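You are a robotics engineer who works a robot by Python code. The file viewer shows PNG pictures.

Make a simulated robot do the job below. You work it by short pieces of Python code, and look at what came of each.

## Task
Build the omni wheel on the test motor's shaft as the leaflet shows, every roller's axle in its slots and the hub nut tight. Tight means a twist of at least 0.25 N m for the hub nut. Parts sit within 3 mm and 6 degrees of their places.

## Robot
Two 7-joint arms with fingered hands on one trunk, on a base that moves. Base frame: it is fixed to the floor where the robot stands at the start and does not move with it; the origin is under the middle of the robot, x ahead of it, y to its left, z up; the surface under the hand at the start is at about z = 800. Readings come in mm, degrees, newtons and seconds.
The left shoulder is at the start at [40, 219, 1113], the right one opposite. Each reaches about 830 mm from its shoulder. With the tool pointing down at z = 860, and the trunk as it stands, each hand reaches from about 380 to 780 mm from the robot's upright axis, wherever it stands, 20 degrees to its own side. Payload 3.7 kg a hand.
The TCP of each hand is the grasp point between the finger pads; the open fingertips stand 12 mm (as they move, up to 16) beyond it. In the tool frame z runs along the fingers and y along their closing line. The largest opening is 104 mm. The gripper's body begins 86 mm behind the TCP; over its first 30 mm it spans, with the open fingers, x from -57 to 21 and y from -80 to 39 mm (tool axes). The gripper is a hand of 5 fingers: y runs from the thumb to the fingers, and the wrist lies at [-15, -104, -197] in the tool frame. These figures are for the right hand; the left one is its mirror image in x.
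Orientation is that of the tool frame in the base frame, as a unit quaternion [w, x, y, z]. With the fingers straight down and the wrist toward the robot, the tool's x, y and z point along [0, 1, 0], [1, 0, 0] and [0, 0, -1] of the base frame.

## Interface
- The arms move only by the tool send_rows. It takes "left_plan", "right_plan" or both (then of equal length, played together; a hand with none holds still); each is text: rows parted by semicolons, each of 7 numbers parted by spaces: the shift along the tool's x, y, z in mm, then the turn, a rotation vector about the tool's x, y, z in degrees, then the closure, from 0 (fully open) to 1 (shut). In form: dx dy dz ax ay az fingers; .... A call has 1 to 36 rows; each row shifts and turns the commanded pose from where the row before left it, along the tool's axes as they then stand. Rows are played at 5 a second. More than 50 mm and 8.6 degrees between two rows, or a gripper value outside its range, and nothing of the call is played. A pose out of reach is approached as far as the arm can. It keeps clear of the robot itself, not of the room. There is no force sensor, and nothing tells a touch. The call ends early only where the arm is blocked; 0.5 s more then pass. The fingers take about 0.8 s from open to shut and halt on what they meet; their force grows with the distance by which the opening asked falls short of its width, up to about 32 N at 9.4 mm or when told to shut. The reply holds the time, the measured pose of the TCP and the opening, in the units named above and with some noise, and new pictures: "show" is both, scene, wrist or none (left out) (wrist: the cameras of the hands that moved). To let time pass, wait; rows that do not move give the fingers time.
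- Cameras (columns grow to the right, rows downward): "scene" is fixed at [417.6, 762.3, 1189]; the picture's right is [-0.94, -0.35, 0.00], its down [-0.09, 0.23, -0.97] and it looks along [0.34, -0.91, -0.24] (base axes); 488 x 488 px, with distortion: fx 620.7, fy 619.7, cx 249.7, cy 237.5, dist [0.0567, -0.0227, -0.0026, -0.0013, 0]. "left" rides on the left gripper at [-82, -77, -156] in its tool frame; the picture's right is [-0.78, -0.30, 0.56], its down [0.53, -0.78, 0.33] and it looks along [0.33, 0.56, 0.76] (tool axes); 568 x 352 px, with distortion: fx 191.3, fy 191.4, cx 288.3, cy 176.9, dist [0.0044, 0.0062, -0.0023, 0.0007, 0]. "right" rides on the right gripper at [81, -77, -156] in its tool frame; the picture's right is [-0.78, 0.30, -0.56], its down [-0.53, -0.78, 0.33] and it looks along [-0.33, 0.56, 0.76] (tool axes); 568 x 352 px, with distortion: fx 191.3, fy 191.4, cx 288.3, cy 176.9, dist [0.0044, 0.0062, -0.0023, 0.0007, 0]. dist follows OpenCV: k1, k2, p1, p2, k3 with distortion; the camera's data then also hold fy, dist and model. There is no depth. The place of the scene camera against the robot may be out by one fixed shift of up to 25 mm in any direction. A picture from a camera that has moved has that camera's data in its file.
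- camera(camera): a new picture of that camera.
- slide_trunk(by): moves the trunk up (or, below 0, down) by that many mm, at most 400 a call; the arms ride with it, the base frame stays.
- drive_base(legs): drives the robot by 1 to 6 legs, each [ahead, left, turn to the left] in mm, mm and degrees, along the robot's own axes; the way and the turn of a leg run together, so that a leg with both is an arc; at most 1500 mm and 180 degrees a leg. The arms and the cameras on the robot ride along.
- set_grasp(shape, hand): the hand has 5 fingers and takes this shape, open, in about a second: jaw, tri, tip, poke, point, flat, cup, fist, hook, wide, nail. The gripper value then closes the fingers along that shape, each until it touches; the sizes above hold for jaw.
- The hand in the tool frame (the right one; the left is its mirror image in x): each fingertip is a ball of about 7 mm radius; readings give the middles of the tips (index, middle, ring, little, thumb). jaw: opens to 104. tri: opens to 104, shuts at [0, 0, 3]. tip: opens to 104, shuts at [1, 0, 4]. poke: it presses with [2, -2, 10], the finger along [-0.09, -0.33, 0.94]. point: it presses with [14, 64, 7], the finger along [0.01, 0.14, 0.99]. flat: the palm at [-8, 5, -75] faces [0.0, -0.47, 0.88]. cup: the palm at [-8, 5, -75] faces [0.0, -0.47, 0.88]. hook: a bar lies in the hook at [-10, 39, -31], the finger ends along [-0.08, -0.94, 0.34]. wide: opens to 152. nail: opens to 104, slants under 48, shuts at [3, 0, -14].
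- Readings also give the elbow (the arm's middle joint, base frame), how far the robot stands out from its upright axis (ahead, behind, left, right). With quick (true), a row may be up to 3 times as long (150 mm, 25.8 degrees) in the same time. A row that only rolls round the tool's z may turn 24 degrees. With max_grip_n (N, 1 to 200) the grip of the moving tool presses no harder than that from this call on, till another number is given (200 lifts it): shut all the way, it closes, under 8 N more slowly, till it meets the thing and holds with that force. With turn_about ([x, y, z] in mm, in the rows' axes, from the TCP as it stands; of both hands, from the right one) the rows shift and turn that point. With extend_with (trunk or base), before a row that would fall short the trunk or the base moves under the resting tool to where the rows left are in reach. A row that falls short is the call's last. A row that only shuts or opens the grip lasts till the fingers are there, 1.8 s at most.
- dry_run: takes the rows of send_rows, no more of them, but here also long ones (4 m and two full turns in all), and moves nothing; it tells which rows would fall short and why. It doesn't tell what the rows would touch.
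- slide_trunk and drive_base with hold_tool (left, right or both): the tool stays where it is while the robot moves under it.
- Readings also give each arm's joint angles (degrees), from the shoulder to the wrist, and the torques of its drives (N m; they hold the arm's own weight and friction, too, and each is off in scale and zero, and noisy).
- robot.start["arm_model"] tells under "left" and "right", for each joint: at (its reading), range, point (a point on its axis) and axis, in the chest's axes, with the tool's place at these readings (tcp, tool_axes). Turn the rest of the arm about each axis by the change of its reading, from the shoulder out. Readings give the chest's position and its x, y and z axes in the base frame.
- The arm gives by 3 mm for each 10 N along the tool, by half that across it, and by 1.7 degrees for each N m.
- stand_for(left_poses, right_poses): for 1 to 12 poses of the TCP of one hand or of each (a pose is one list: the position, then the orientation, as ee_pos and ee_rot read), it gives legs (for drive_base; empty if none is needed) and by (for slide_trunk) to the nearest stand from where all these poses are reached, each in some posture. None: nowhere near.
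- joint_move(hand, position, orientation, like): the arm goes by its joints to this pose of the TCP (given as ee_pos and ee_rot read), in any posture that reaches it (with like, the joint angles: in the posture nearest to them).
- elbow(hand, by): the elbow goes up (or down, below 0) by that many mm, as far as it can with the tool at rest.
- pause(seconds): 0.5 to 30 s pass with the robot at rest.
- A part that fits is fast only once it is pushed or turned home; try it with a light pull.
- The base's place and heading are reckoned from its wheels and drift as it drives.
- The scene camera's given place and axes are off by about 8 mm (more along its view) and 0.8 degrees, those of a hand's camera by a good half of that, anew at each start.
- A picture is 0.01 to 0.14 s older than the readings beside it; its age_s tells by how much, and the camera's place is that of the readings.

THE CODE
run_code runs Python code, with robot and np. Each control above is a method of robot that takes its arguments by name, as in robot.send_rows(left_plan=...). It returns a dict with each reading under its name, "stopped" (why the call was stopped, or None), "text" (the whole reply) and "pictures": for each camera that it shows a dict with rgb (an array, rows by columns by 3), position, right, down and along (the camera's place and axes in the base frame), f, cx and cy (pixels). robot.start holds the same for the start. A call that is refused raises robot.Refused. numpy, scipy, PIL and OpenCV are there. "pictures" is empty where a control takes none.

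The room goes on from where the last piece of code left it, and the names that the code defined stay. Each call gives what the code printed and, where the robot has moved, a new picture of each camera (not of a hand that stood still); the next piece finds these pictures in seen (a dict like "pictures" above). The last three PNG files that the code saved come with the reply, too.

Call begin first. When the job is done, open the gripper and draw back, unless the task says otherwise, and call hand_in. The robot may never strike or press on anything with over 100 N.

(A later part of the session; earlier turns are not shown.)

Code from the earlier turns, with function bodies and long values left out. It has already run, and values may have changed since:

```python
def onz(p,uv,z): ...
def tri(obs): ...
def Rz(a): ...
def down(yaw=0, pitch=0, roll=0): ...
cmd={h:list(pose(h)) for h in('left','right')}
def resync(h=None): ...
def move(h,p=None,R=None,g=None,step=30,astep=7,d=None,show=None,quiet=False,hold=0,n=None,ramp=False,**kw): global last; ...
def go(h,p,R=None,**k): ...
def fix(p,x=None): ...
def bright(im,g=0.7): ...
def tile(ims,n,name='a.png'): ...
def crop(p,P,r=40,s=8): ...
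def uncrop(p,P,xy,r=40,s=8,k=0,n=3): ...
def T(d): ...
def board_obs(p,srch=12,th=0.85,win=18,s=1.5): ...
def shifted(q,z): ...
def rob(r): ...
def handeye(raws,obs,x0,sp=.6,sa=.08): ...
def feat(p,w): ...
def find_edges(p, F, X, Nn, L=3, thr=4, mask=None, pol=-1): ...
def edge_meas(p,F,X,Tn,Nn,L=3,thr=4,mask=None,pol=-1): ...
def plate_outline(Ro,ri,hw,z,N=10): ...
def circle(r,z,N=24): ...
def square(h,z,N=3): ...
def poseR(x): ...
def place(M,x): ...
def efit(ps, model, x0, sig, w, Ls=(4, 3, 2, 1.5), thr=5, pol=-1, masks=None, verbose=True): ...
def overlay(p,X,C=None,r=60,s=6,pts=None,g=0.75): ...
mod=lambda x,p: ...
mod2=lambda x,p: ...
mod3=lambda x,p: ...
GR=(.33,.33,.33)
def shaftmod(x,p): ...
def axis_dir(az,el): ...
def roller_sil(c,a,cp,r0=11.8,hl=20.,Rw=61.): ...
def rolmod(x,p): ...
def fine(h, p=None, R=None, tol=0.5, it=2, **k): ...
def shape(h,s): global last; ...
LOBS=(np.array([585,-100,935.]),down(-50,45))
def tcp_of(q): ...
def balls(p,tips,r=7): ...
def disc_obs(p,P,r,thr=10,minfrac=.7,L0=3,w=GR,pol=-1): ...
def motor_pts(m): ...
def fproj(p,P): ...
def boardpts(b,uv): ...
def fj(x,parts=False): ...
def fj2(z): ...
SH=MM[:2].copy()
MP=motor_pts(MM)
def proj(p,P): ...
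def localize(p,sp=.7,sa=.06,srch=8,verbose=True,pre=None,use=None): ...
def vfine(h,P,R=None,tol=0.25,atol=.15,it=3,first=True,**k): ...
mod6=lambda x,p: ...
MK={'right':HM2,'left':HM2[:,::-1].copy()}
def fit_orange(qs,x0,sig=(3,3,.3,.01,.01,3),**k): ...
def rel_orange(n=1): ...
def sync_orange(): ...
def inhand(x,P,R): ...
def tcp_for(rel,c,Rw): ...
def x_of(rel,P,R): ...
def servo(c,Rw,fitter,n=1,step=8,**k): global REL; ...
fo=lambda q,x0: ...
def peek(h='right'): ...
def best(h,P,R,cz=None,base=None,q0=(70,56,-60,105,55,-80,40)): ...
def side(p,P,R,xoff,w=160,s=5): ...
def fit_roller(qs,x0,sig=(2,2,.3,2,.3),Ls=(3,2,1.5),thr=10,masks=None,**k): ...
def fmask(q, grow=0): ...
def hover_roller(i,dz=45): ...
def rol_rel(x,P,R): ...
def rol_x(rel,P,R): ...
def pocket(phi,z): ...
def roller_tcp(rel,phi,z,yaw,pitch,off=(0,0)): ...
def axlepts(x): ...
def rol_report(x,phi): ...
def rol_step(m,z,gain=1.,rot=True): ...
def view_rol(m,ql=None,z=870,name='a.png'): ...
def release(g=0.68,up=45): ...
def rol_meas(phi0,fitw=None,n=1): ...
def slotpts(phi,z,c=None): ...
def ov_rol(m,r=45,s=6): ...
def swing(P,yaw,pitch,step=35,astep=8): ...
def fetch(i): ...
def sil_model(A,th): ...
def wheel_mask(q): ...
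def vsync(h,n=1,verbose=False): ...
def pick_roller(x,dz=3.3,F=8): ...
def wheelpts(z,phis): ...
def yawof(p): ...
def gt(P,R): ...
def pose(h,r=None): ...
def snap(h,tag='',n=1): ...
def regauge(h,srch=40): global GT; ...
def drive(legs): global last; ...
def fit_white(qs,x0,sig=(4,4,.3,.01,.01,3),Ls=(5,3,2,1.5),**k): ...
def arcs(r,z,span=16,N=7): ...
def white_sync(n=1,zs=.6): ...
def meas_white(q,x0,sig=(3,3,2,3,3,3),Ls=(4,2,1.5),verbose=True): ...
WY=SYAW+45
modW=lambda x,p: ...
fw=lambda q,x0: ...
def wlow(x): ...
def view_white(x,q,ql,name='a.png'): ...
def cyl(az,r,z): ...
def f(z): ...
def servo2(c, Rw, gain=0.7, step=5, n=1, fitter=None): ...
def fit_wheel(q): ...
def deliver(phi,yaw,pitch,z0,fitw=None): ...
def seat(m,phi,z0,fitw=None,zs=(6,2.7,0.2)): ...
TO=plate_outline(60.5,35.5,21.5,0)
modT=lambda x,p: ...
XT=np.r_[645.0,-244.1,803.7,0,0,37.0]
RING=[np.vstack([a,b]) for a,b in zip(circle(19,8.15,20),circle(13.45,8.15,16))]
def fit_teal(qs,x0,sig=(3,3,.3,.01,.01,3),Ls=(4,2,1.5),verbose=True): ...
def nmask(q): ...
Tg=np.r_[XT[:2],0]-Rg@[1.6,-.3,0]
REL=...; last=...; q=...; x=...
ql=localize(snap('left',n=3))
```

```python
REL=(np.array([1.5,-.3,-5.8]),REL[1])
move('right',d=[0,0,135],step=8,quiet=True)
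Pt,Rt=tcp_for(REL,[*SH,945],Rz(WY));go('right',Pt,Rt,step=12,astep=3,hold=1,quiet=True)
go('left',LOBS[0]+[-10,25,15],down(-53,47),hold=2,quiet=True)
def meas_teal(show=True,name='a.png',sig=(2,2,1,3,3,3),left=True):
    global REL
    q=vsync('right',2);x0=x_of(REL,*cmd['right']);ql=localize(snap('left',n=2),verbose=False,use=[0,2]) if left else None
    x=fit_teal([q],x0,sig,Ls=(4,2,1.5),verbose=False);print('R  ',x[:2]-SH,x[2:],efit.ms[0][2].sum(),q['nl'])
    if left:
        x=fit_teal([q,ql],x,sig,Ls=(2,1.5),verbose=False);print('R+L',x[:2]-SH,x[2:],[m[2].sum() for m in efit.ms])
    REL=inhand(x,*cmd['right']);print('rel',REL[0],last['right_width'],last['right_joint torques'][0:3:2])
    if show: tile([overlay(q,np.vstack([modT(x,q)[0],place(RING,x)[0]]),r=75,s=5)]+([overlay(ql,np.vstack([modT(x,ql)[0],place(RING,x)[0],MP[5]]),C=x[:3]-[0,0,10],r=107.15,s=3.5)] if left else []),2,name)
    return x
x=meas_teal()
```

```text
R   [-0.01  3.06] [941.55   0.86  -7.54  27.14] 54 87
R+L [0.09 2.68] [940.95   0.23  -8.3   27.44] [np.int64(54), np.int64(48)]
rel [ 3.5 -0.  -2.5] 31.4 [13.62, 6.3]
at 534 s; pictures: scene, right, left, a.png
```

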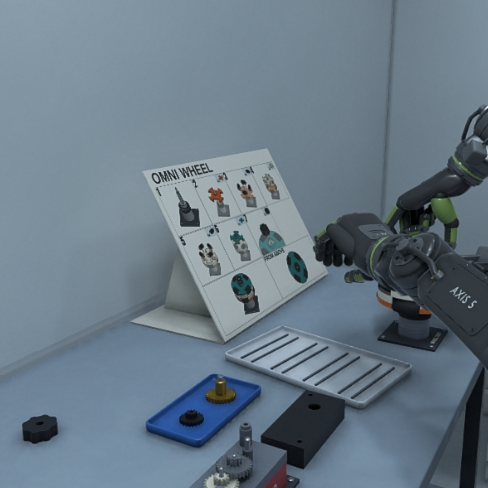

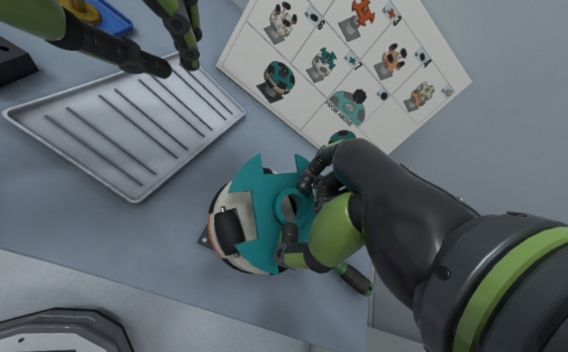

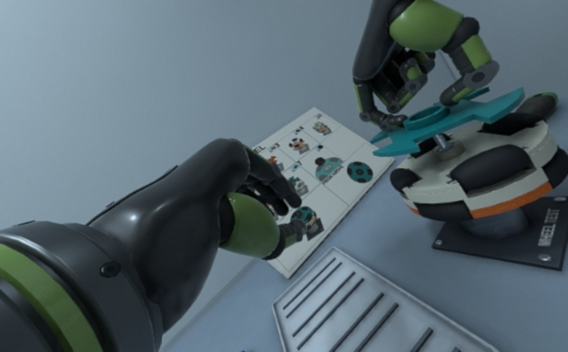

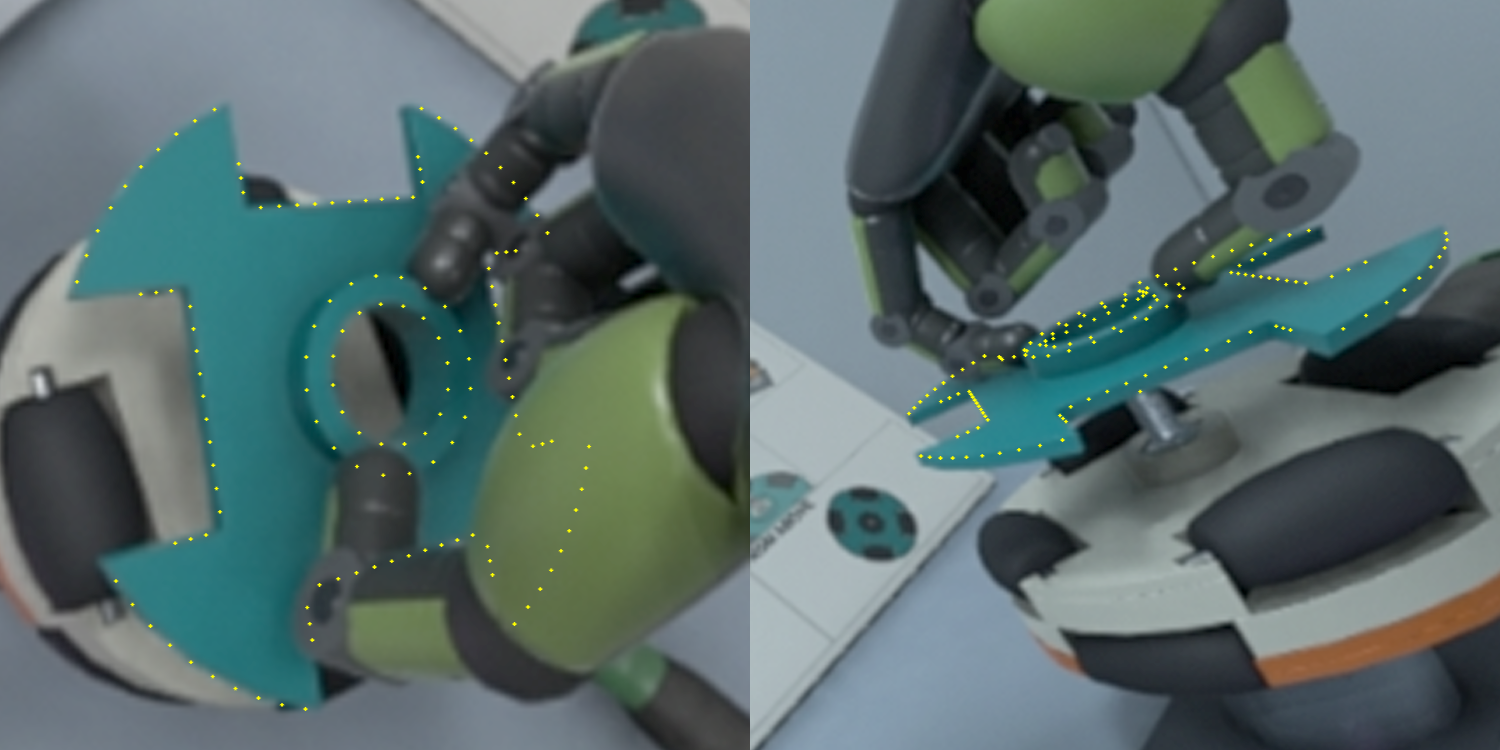

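```python
Pt,Rt=tcp_for(REL,[*SH,915.5],Rz(WY));move('right',Pt,Rt,n=5,hold=1)
x=meas_teal()
```

```text
right pos [ 492.73 -225.76  912.  ] err [ 0.06  0.96 -1.15] [-0.11 -0.01  0.25] w 31.4 q [113.7, 50.2, -117.8, 110.5, 73.0, -64.1, 65.9] t 536.0  
R   [ 0.7  -0.14] [915.39   1.14   0.59  35.08] 55 75
R+L [ 0.88 -0.81] [914.78   0.02   0.02  35.49] [np.int64(55), np.int64(48)]
rel [ 3.02  0.43 -2.46] 31.4 [13.89, 6.49]
at 536 s; pictures: scene, right, a.png
```

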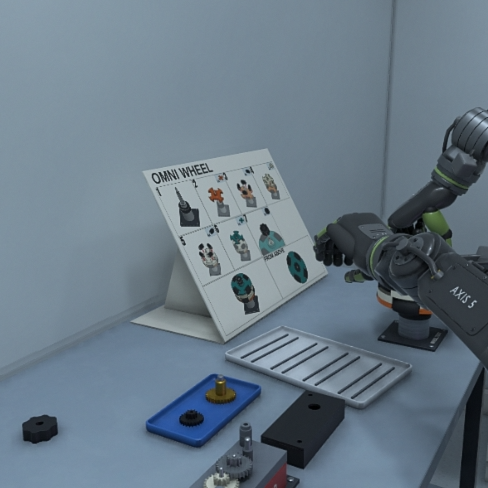

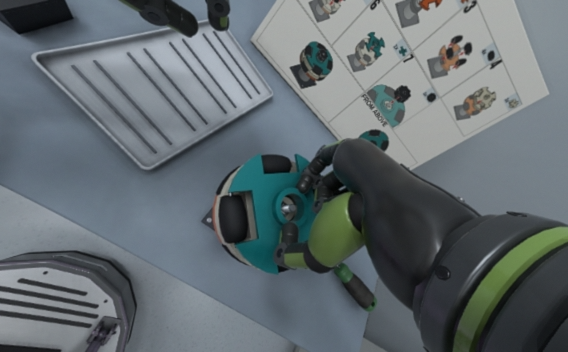

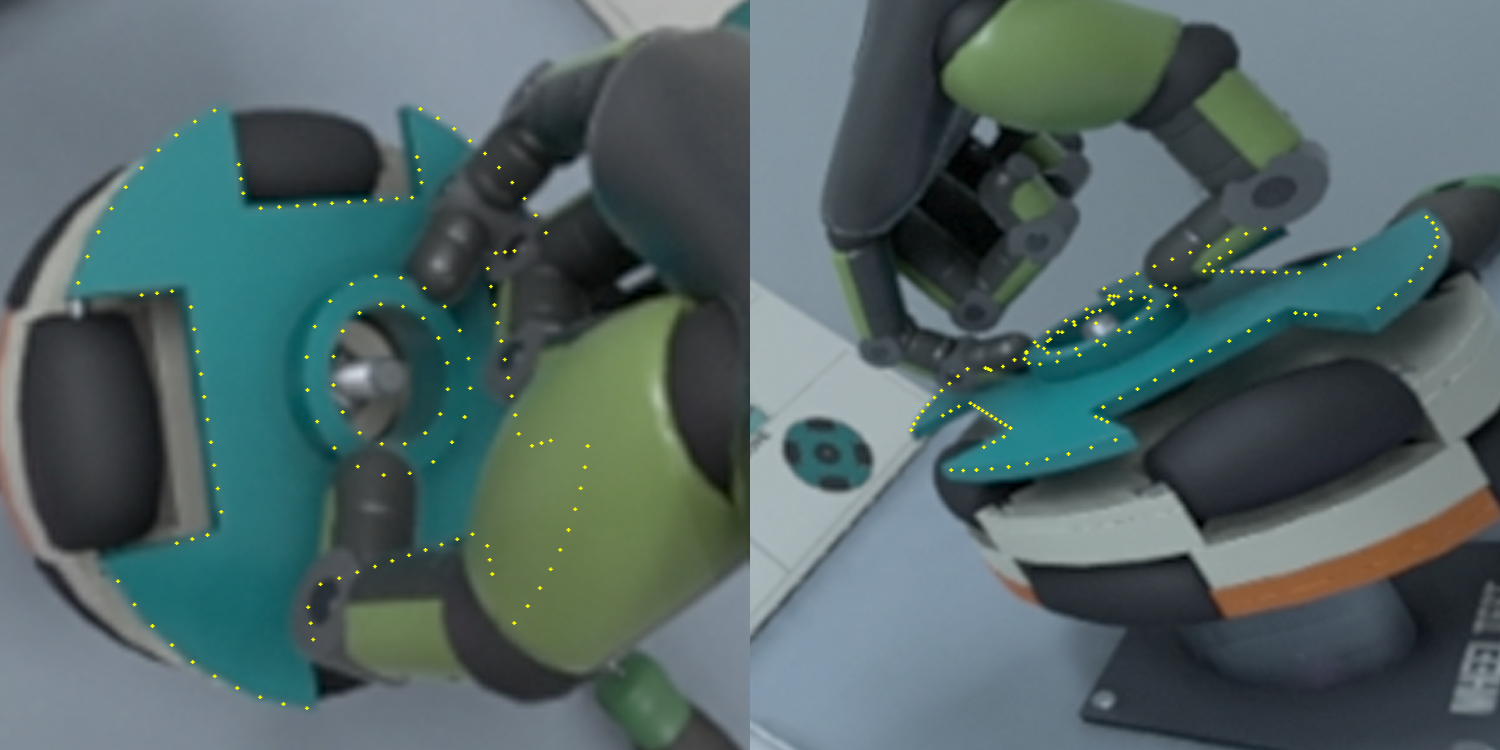

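```python
move('right',d=[-.8,.35,-1.0],hold=1,quiet=True);x=meas_teal(False)
e=x[:2]-SH-[-.25,-.3]
move('right',d=[-.6*e[0],-.6*e[1],-4],n=2,hold=1,quiet=True);x=meas_teal()
```

```text
R   [0.04 0.28] [913.17   0.66   1.08  34.84] 54 76
R+L [ 0.12 -0.19] [913.11   0.22   0.01  35.96] [np.int64(54), np.int64(46)]
rel [ 2.97  0.58 -2.53] 31.4 [13.99, 6.25]
R   [-0.24  0.18] [910.12   1.65   0.94  35.1 ] 54 76
R+L [-0.31  0.14] [910.45   0.82   0.99  34.97] [np.int64(55), np.int64(35)]
rel [ 3.62  0.12 -3.51] 31.5 [14.17, 6.3]
at 538 s; pictures: scene, right, a.png
```

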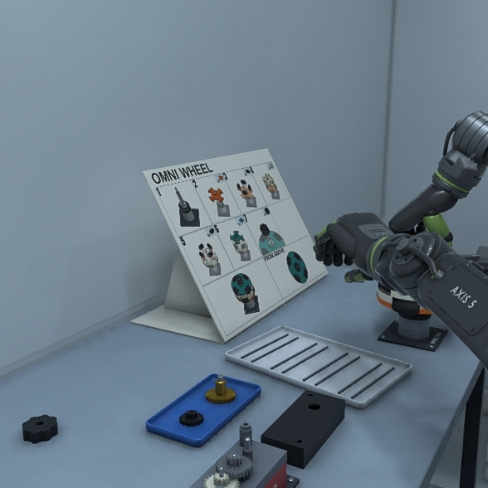

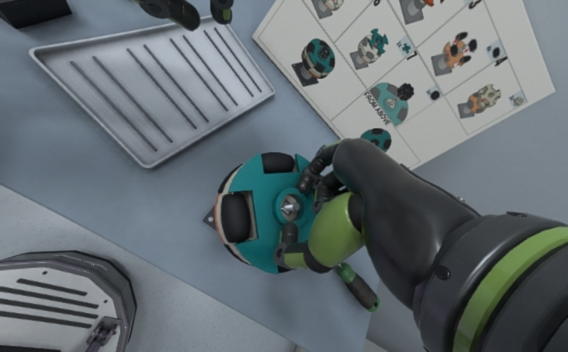

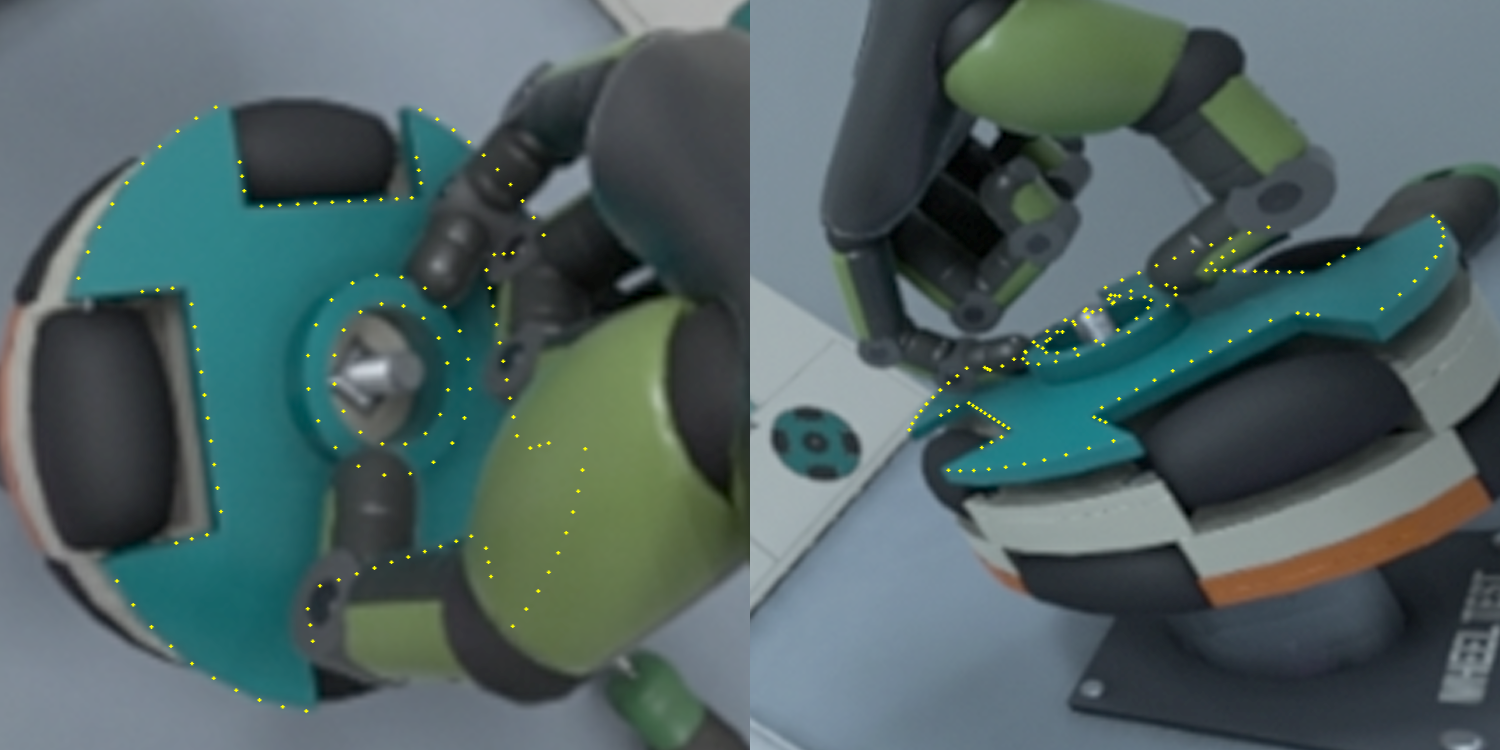

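```python
move('right',d=[0,0,-4],n=2,hold=1,quiet=True);x=meas_teal(False)
move('right',d=[0,0,-min(5,x[2]-901.3)],n=2,hold=1,quiet=True);x=meas_teal()
```

```text
R   [0.19 0.26] [906.85   2.86   2.    34.65] 54 75
R+L [0.16 0.19] [906.99   2.19   1.33  34.58] [np.int64(53), np.int64(39)]
rel [ 3.36  0.18 -3.82] 31.5 [13.99, 6.41]
R   [-0.81 -0.27] [902.33   1.16   1.19  34.99] 54 75
R+L [-0.91 -0.38] [903.53  -1.8    0.21  34.73] [np.int64(53), np.int64(40)]
rel [ 1.64 -2.81 -4.16] 26.7 [12.83, 5.09]
at 539 s; pictures: scene, right, a.png
```

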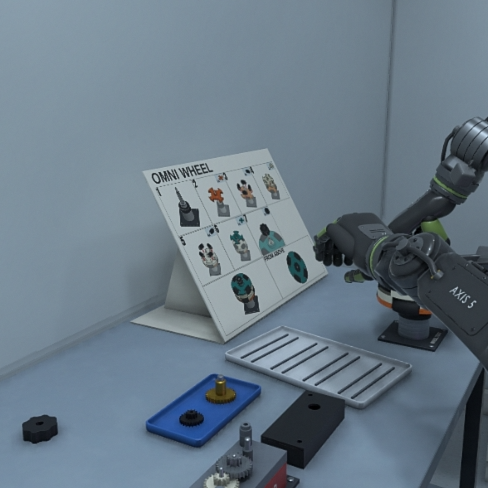

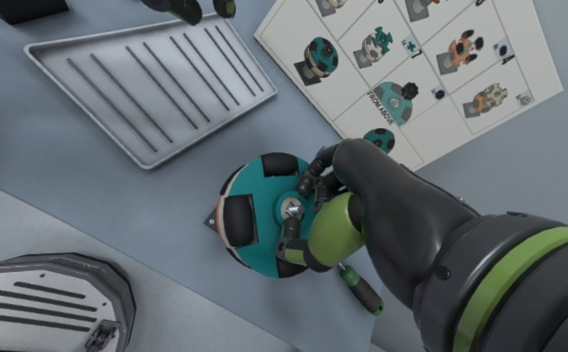

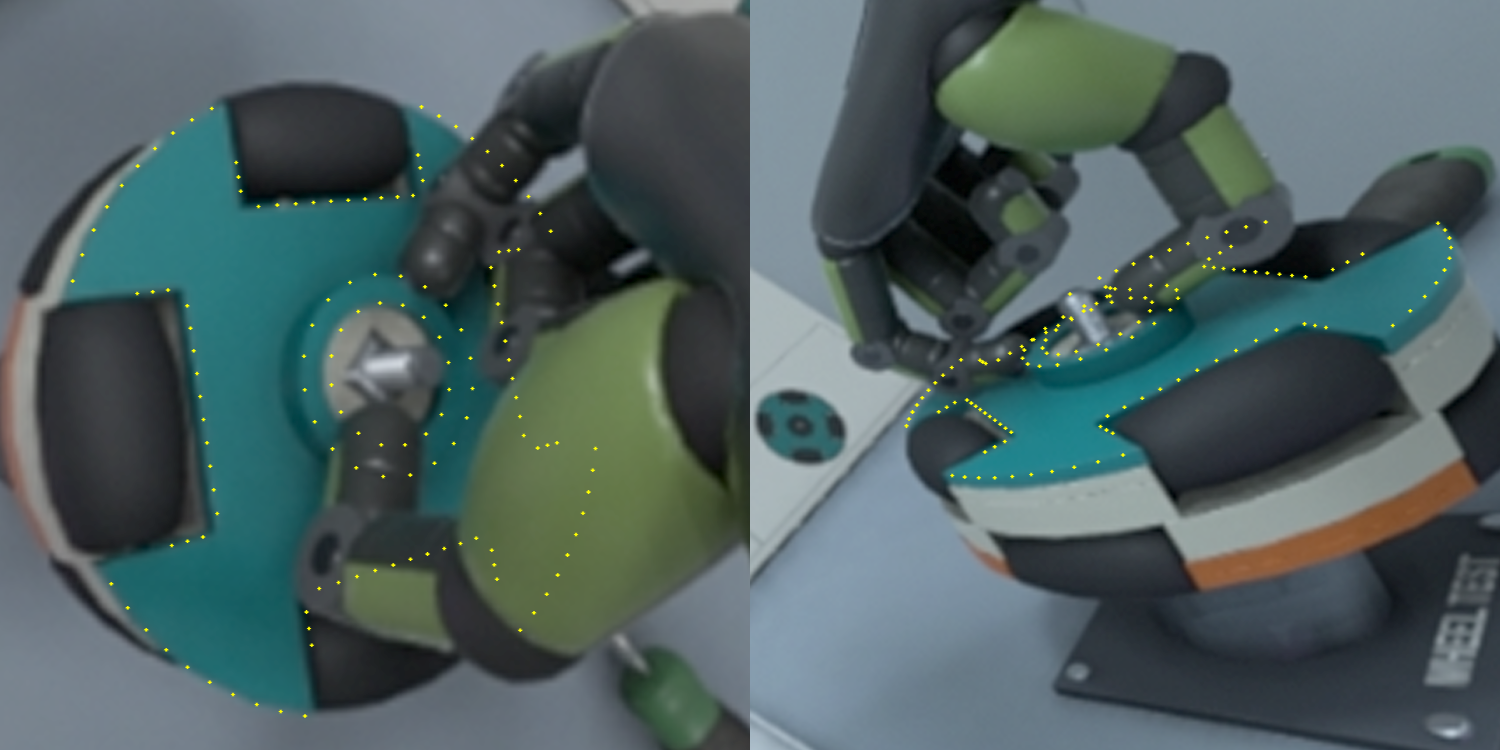

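```python
move('right',d=[0,0,1.5],g=0.56,hold=3,quiet=True)
move('right',d=[0,0,20],step=7,quiet=True);move('right',d=[0,0,45],step=15,quiet=True,max_grip_n=200)
shape('right','tri');resync('right')
go('right',[545,-285,965],down(-10),g=.4,hold=2,quiet=True)
q=vsync('right',3,True);ql=localize(snap('left',n=3))
sm=sil_model(TO,3.7)
XTs=efit([q,ql],lambda x,p:(lambda X,T_,N_:(X+N_*x[6],T_,N_))(*sm(x,p)),[*SH,901.5,0,0,WY,0],(1,1,2,1,1,2,.3),(-1,.5,.5),thr=10,Ls=(3,2,1.5),masks=[MK['right'],MK['left']])
tile([bright(crop(p,[*SH,897],r_,390/r_),.85)[:770,:770] for p,r_ in((q,95),(ql,110))],2)
```

```text
tri 96.7 [[7.9, 56.7, 3.1], [-8.9, 56.7, 3.7], [-25.0, -7.3, -55.7], [-36.9, -7.1, -62.3], [0.6, -57.9, 2.1]]
loc right 86 [5] [ 0.39 -1.07  0.8   0.07 -0.08  0.01] (np.float64(0.04), np.float64(0.02))
  tcp [ 545.1  -286.31  965.1 ] d [ 0.1  -1.31  0.1 ] [-0.2   0.11  0.17]
loc left 68 [0, 2] [ 1.01 -1.86 -0.84 -0.   -0.07 -0.07] (np.float64(0.07), np.float64(0.23))
fit [ 492.07 -223.29  902.15   -0.24   -0.06   34.57   -0.08] sd [0.04 0.04 0.05 0.07 0.08 0.07 0.03] n 171 med 0.31
at 545 s; pictures: scene, right, a.png
```

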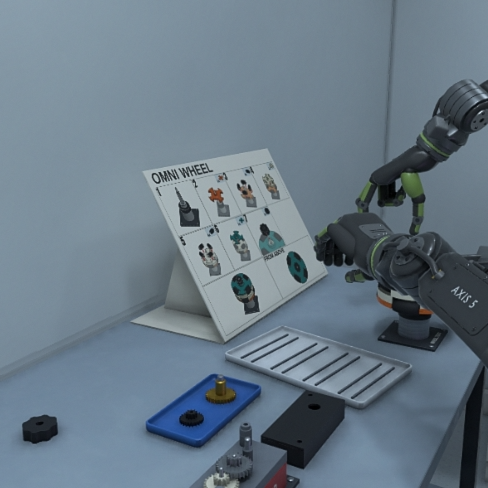

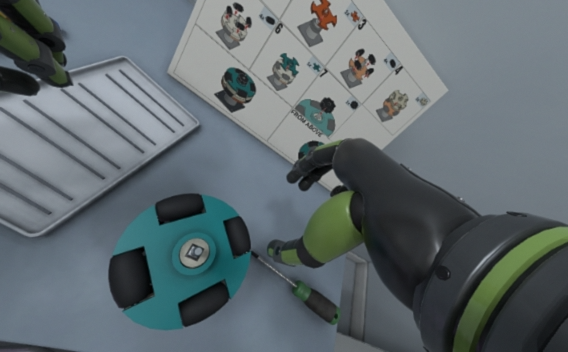

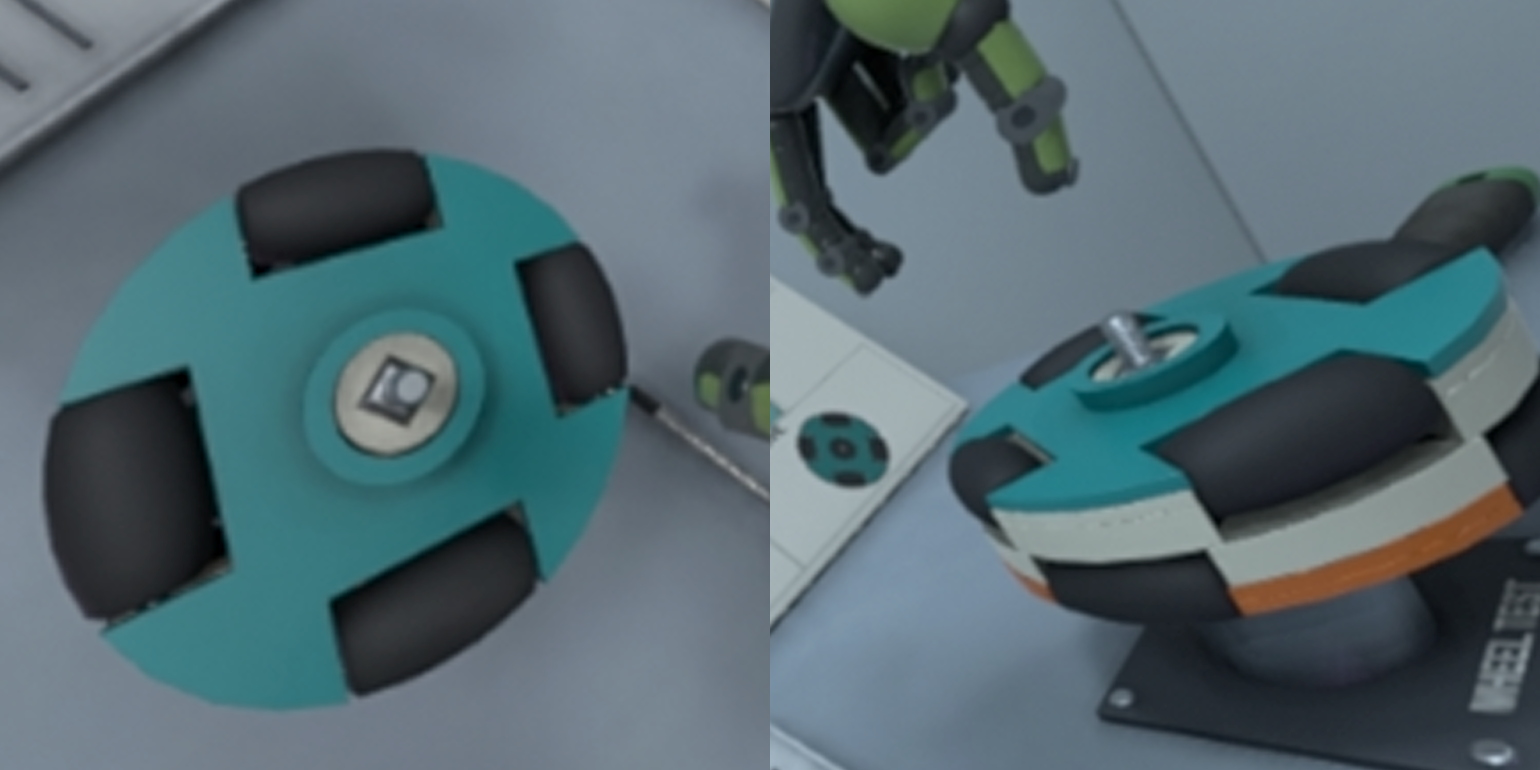

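```python
go('right',[560,-300,1040],down(-10,0),quiet=True)
resync('left');go('left',[560,40,1030],down(-35,30),quiet=True);go('left',[450,230,1080],down(0,0),quiet=True)
go('right',[520,-200,1050],down(10,0),quiet=True)
drive([[150,130,0],[0,0,20]])
NV_=[]
for P,R in(([830,170,930],down(30)),([880,160,890],down(10)),([850,215,880],down(45))):
    go('right',P,R,hold=2,quiet=True);NV_.append(fix(snap('right',n=2)))
tile([bright(crop(p,[875,222,810],35,7.5),.6) for p in NV_],3)
```

```text
None [144.0, 124.4, 19.0] [597.0, 374.0, 551.0, 521.0]
at 560 s; pictures: scene, right, left, a.png
```

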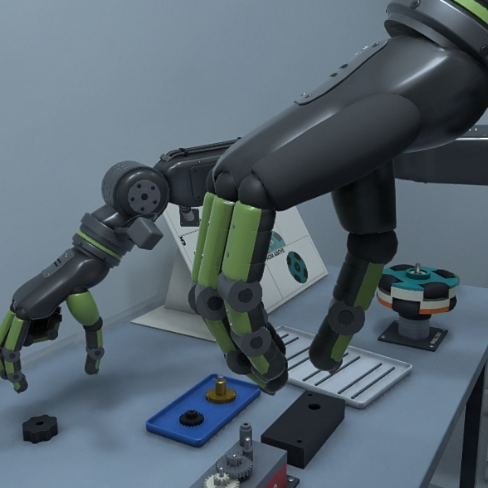

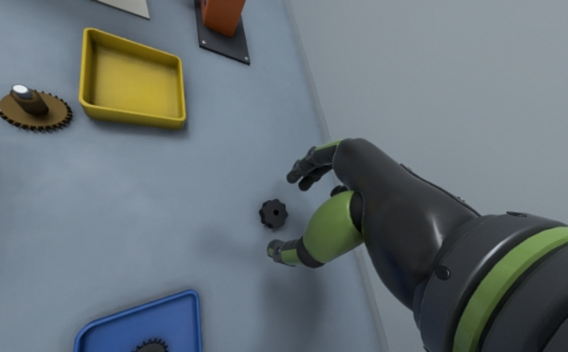

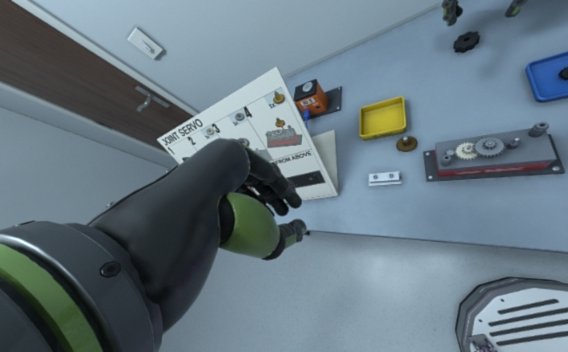

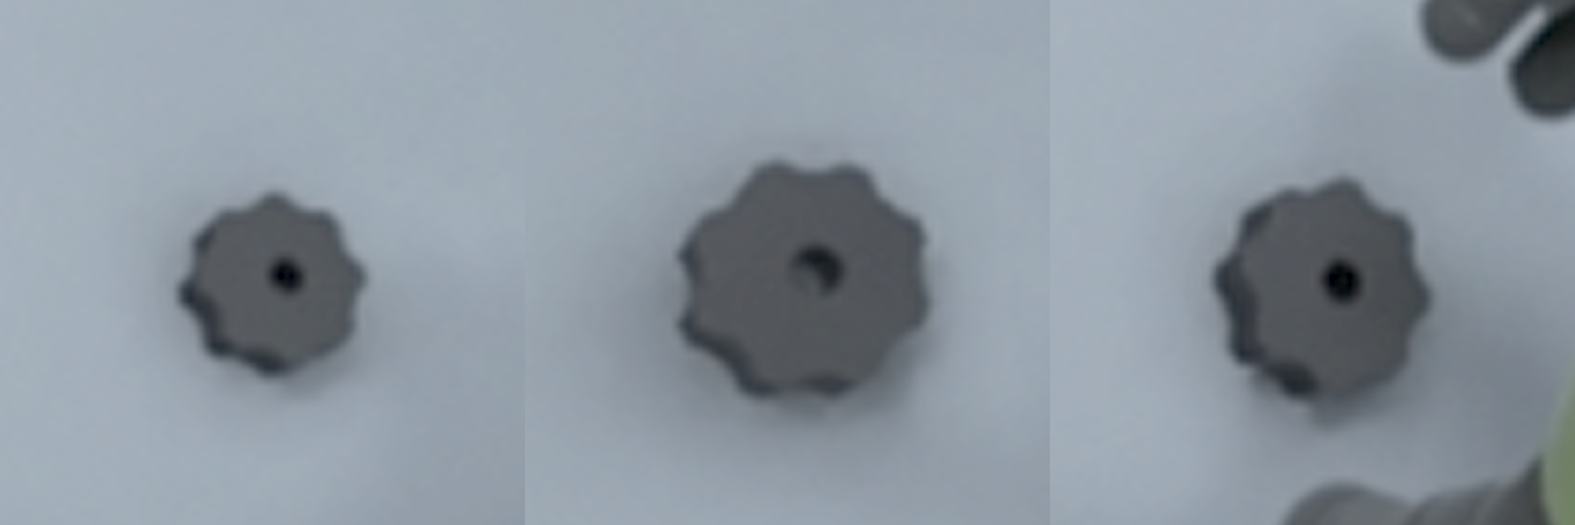

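```python
def lobes(r0,a,N=48):
    t=np.arange(N)*2*np.pi/N;r=r0+a*np.cos(8*t);dr=-8*a*np.sin(8*t);e=np.c_[np.cos(t),np.sin(t),0*t];f_=np.c_[-e[:,1],e[:,0],0*t]
    T_=e*dr[:,None]+f_*r[:,None];T_/=np.linalg.norm(T_,axis=1)[:,None];return [e*r[:,None],T_,np.c_[T_[:,1],-T_[:,0],0*t]]
def nutmod(x,p,r0,a,h):
    A=lobes(r0,a);X,T_,N_=place(A,x);R=poseR(x);rad=X-x[:3];vis=((p['position']-X)*rad).sum(1)>0
    return X-np.outer(vis*h,R[:,2]),T_,N_
hs=[uncrop(p,[875,222,810],uv,35,7.5,k,3) for k,(p,uv) in enumerate(zip(NV_,[(285,275),(817,269),(1342,281)]))]
print(tri(list(zip(NV_,hs))))
c0=np.mean([onz(p,u,815) for p,u in zip(NV_,hs)],0)
res=[]
for ph in(0,15,30):
    x=efit(NV_,lambda x,p:nutmod(x,p,*x[6:9]),[*c0,0,0,ph,18,1.2,15],[2,2,.01,.01,.01,15,2,.5,3],GR,pol=1,thr=10,Ls=(3,2,1.5));res.append(x)
tile([overlay(p,nutmod(x,p,*x[6:9])[0],r=30,s=8,g=.6) for x in res for p in NV_],3)
```

```text
(array([875.04, 217.26, 816.25]), [array([ 0.1, -0.4]), array([0.6, 0.3]), array([-0.5, -0.1])])
fit [875.01 217.04 815.    -0.     0.    -3.04  18.68  -0.26  11.31] sd [0.1  0.07 0.01 0.01 0.01 0.54 0.09 0.07 0.45] n 111 med 0.23
fit [875.08 217.43 815.    -0.     0.    17.91  18.52   1.11  11.93] sd [0.1  0.07 0.01 0.01 0.01 0.43 0.08 0.06 0.5 ] n 114 med 0.26
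fit [875.14 216.98 815.    -0.     0.    17.9   18.4    0.92  11.9 ] sd [0.11 0.08 0.01 0.01 0.01 0.49 0.08 0.07 0.47] n 113 med 0.23
at 560 s; pictures: a.png
```

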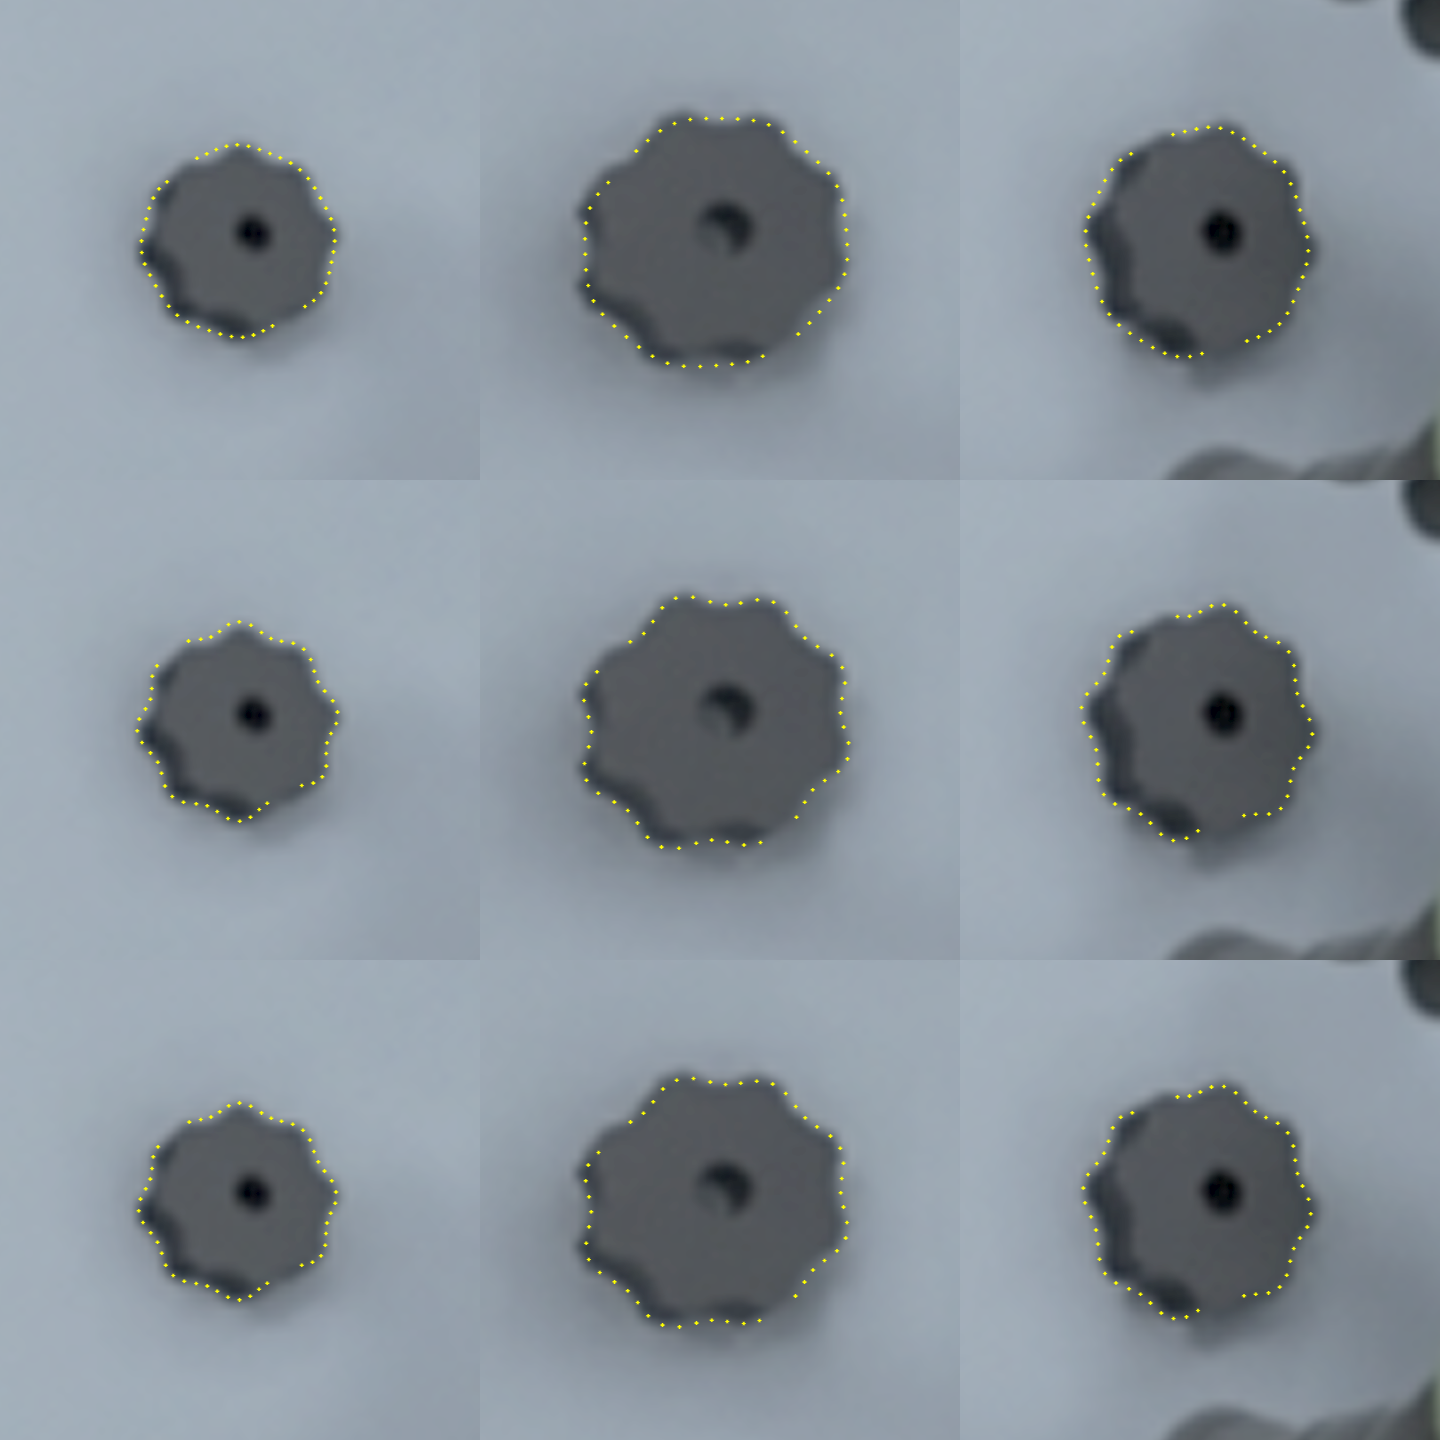

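```python
XN=np.array([875.05,217.25,814,0,0,18.]);NP=(18.5,1.15,13.5)
HOLE=circle(3.7,0,12)
def nutfull(x,p):
    a=nutmod(x,p,*NP);b=place(HOLE,x);return np.vstack([a[0],b[0]]),np.vstack([a[1],b[1]]),np.vstack([a[2],b[2]])
def fit_nut(qs,x0,sig=(2,2,.3,.01,.01,4),Ls=(3,2,1.5),thr=8,verbose=True,masks=None):
    return efit(qs,nutfull,x0,sig,GR,pol=1,thr=thr,Ls=Ls,masks=masks or [fmask(p) for p in qs],verbose=verbose)
def nut_sync():
    q=fix(snap('right'));P,R=tcp_of(q);dz=(last['right_ee_pos'][2]-.4-P[2])/2;q['position']=q['position']+[0,0,dz];P=P+[0,0,dz]
    x=fit_nut([q],XN,(2,2,.05,.01,.01,4),verbose=False);d=P-x[:3];cmd['right']=[XN[:3]+d,R]
    print('tcp rel',d,x[5],efit.ms[0][2].sum(),last['right_joint torques'][:4]);return q,x
Rg=down(40.5)
go('right',XN[:3]+[0,0,35],Rg,g=.48,hold=2,quiet=True);q,x=nut_sync()
move('right',XN[:3]+[0,0,14],Rg,step=10,hold=2,quiet=True);q,x=nut_sync();e=cmd['right'][0]-XN[:3]
move('right',XN[:3]+[e[0]*.3,e[1]*.3,2],Rg,step=6,hold=2,quiet=True);q,x=nut_sync();e=cmd['right'][0]-XN[:3]
move('right',XN[:3]+[e[0]*.3,e[1]*.3,-1.5],Rg,hold=2,quiet=True);q,x=nut_sync()
im0=overlay(q,nutfull(x,q)[0],r=40,s=9,g=.6)
rel0=inhand(x,*tcp_of(q))
move('right',g=.58,hold=1,quiet=True);move('right',g=.85,hold=4,max_grip_n=12)
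move('right',d=[0,0,20],step=5,hold=2,quiet=True)
q=fix(snap('right',n=2));P,R=tcp_of(q);cmd['right']=[P,R];x=fit_nut([q],x_of(rel0,P,R),(2,2,.4,1,1,6));REL=inhand(x,P,R);print(rel0[0],REL[0],last['right_width'],[last['right_fingertips'][k] for k in(0,1,4)])
tile([im0,overlay(q,nutfull(x,q)[0],r=40,s=9,g=.6)],2)
```

```text
tcp rel [-0.5  -0.56 35.97] 17.983547705755807 57 [20.91, 0.81, 3.47, -0.3]
tcp rel [-0.27 -0.04 14.  ] 18.731137622946967 54 [21.02, 1.34, 3.36, -0.2]
tcp rel [0.43 0.04 0.85] 17.88299073567152 54 [21.1, 1.12, 2.98, -0.06]
tcp rel [-0.58 -0.35 -1.47] 17.888287311696864 49 [20.84, 0.57, 3.37, -0.49]
right pos [875.12 217.93 812.7 ] err [0.65 1.03 0.17] [-0.09 -0.03 -0.06] w 29.7 q [81.9, 13.8, -96.4, 31.9, 95.9, -41.9, -5.1] t 566.5  
fit [876.55 217.08 835.37   0.23  -0.48  16.76] sd [0.24 0.14 0.35 0.83 0.72 0.79] n 32 med 0.24
[-0.11  0.66 -1.47] [-0.8   0.25 -1.51] 30.4 [[8.4, 21.4, 3.6], [-9.3, 21.7, 4.8], [0.0, -24.3, 3.3]]
at 568 s; pictures: scene, right, a.png
```

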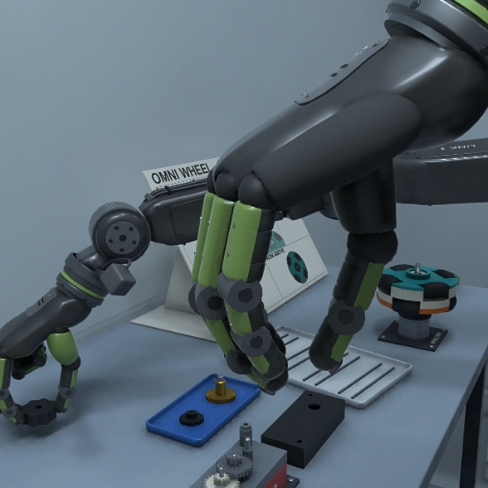

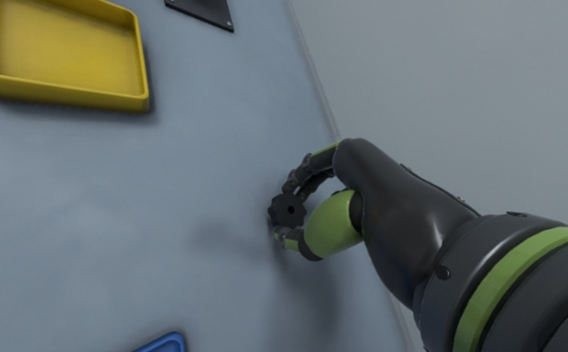

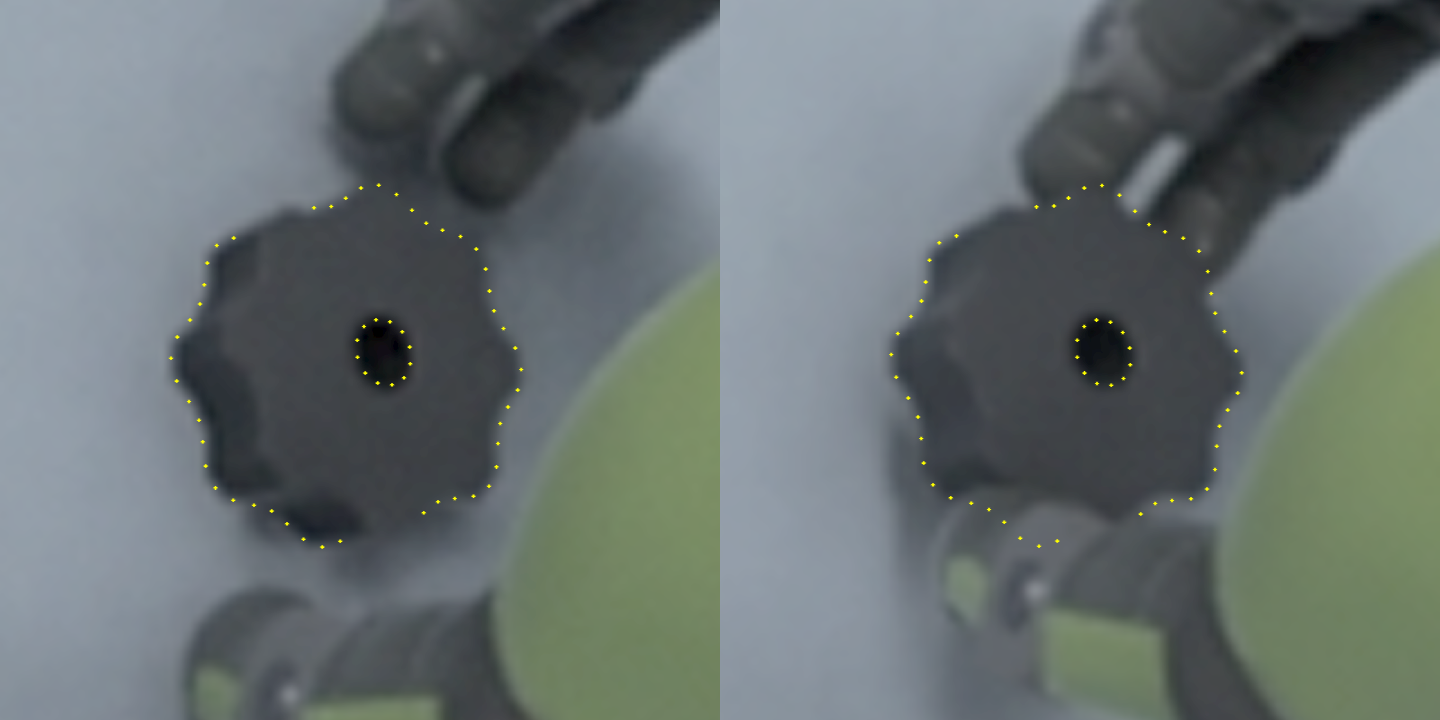

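```python
move('right',d=[-15,-5,70],step=18,quiet=True)
go('right',[730,80,985],down(35),step=25,quiet=True)
drive([[0,0,-19],[-146,-126,0]])
regauge('right')
q=vsync('right',2,True);x=fit_nut([q],x_of(REL,*cmd['right']),(1,1,.4,1,1,4));print(inhand(x,*cmd['right'])[0],REL[0],last['right_width'])
for cz in(1112,1190):
    for yaw in range(-90,200,20):
        b=best('right',[*SH,925],down(yaw),cz,q0=(90,50,-90,100,70,-80,40-yaw));print(cz,yaw,None if b is None else (round(b[0]),b[1].round(),b[2].round()))
```

```text
None [3.2, 0.8, 0.1] [601.0, 375.0, 551.0, 544.0]
gauge 58 [ 3.25 -0.46  0.21 -0.78] [1.8  2.24 0.13] 0.026018943616037404
gauge 58 [ 0.05  0.   -0.   -0.79] [1.85 2.24 0.13] 0.020723007255469383
loc right 58 [5] [ 0.5  -0.55 -0.44  0.   -0.08 -0.04] (np.float64(0.03), np.float64(0.07))
  tcp [ 540.73 -235.28  984.01] d [-1.   -1.09  0.21] [ 0.14 -0.05  0.01]
fit [ 541.32 -235.97  985.25    1.06   -0.44   -6.81] sd [0.21 0.14 0.34 0.71 0.75 0.77] n 35 med 0.23
[-0.83  0.37 -1.23] [-0.8   0.25 -1.51] 30.2
1112 -90 (16, array([ 115.,   25., -124.,   93.,   93.,  -99.,  149.]), array([ 313., -338., 1226.]))
1112 -70 (22, array([ 117.,   29., -125.,  103.,   84.,  -93.,  137.]), array([ 299., -361., 1233.]))
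1112 -50 (22, array([ 119.,   35., -125.,  111.,   74.,  -85.,  123.]), array([ 281., -390., 1232.]))
1112 -30 (28, array([ 109.,   47., -112.,  116.,   62.,  -84.,  102.]), array([ 261., -438., 1183.]))
1112 -10 (26, array([ 95.,  56., -94., 118.,  57., -78.,  77.]), array([ 235., -471., 1129.]))
1112 10 (27, array([ 92.,  61., -90., 117.,  63., -66.,  52.]), array([ 212., -487., 1118.]))
1112 30 (32, array([ 63.,  59., -53., 112.,  70., -71.,  18.]), array([ 205., -482., 1041.]))
1112 50 (40, array([ 62.,  57., -50., 104.,  85., -71., -10.]), array([ 210., -477., 1036.]))
1112 70 (50, array([ 85.,  59., -82.,  94., 110., -64., -39.]), array([ 222., -480., 1101.]))
1112 90 (39, array([ 86.,  53., -82.,  84., 119., -76., -62.]), array([ 247., -461., 1100.]))
1112 110 (31, array([ 96.,  46., -98.,  74., 132., -84., -85.]), array([ 274., -434., 1133.]))
1112 130 (23, array([ 102.,   37., -112.,   65.,  141.,  -92., -108.]), array([ 300., -397., 1162.]))
1112 150 (13, array([ 103.,   30., -115.,   58.,  139., -102., -125.]), array([ 319., -363., 1166.]))
1112 170 (6, array([ 103.,   25., -119.,   56.,  135., -109., -143.]), array([ 331., -335., 1172.]))
1112 190 (3, array([ 105.,   21., -121.,   58.,  129., -112., -159.]), array([ 335., -317., 1181.]))
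1190 -90 (18, array([ 106.,   23., -127.,   92.,   88.,  -93.,  154.]), array([ 330., -330., 1262.]))
1190 -70 (20, array([ 101.,   32., -117.,  101.,   71.,  -95.,  140.]), array([ 317., -370., 1234.]))
1190 -50 (27, array([ 101.,   38., -117.,  109.,   60.,  -88.,  126.]), array([ 300., -399., 1233.]))
1190 -30 (29, array([ 100.,   45., -116.,  115.,   51.,  -79.,  109.]), array([ 275., -431., 1225.]))
1190 -10 (27, array([  98.,   53., -114.,  117.,   47.,  -66.,   88.]), array([ 247., -461., 1213.]))
1190 10 (29, array([  95.,   59., -110.,  115.,   52.,  -52.,   62.]), array([ 221., -481., 1201.]))
1190 30 (34, array([  93.,   62., -107.,  110.,   69.,  -42.,   28.]), array([ 209., -490., 1193.]))
1190 50 (41, array([ 53.,  57., -54., 103.,  80., -62., -14.]), array([ 196., -477., 1089.]))
1190 70 (51, array([ 66.,  56., -68.,  93., 101., -62., -42.]), array([ 218., -474., 1119.]))
1190 90 (47, array([ 78.,  52., -84.,  83., 117., -68., -68.]), array([ 246., -458., 1149.]))
1190 110 (35, array([ 87.,  45., -99.,  72., 129., -77., -91.]), array([ 278., -431., 1177.]))
1190 130 (26, array([  94.,   36., -113.,   63.,  138.,  -86., -112.]), array([ 307., -393., 1202.]))
1190 150 (19, array([  94.,   29., -116.,   57.,  136.,  -96., -129.]), array([ 326., -359., 1204.]))
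1190 170 (13, array([  95.,   24., -119.,   54.,  132., -102., -146.]), array([ 338., -331., 1208.]))
1190 190 (10, array([  97.,   20., -122.,   56.,  125., -105., -161.]), array([ 344., -312., 1216.]))
at 575 s; pictures: scene, right, left
```

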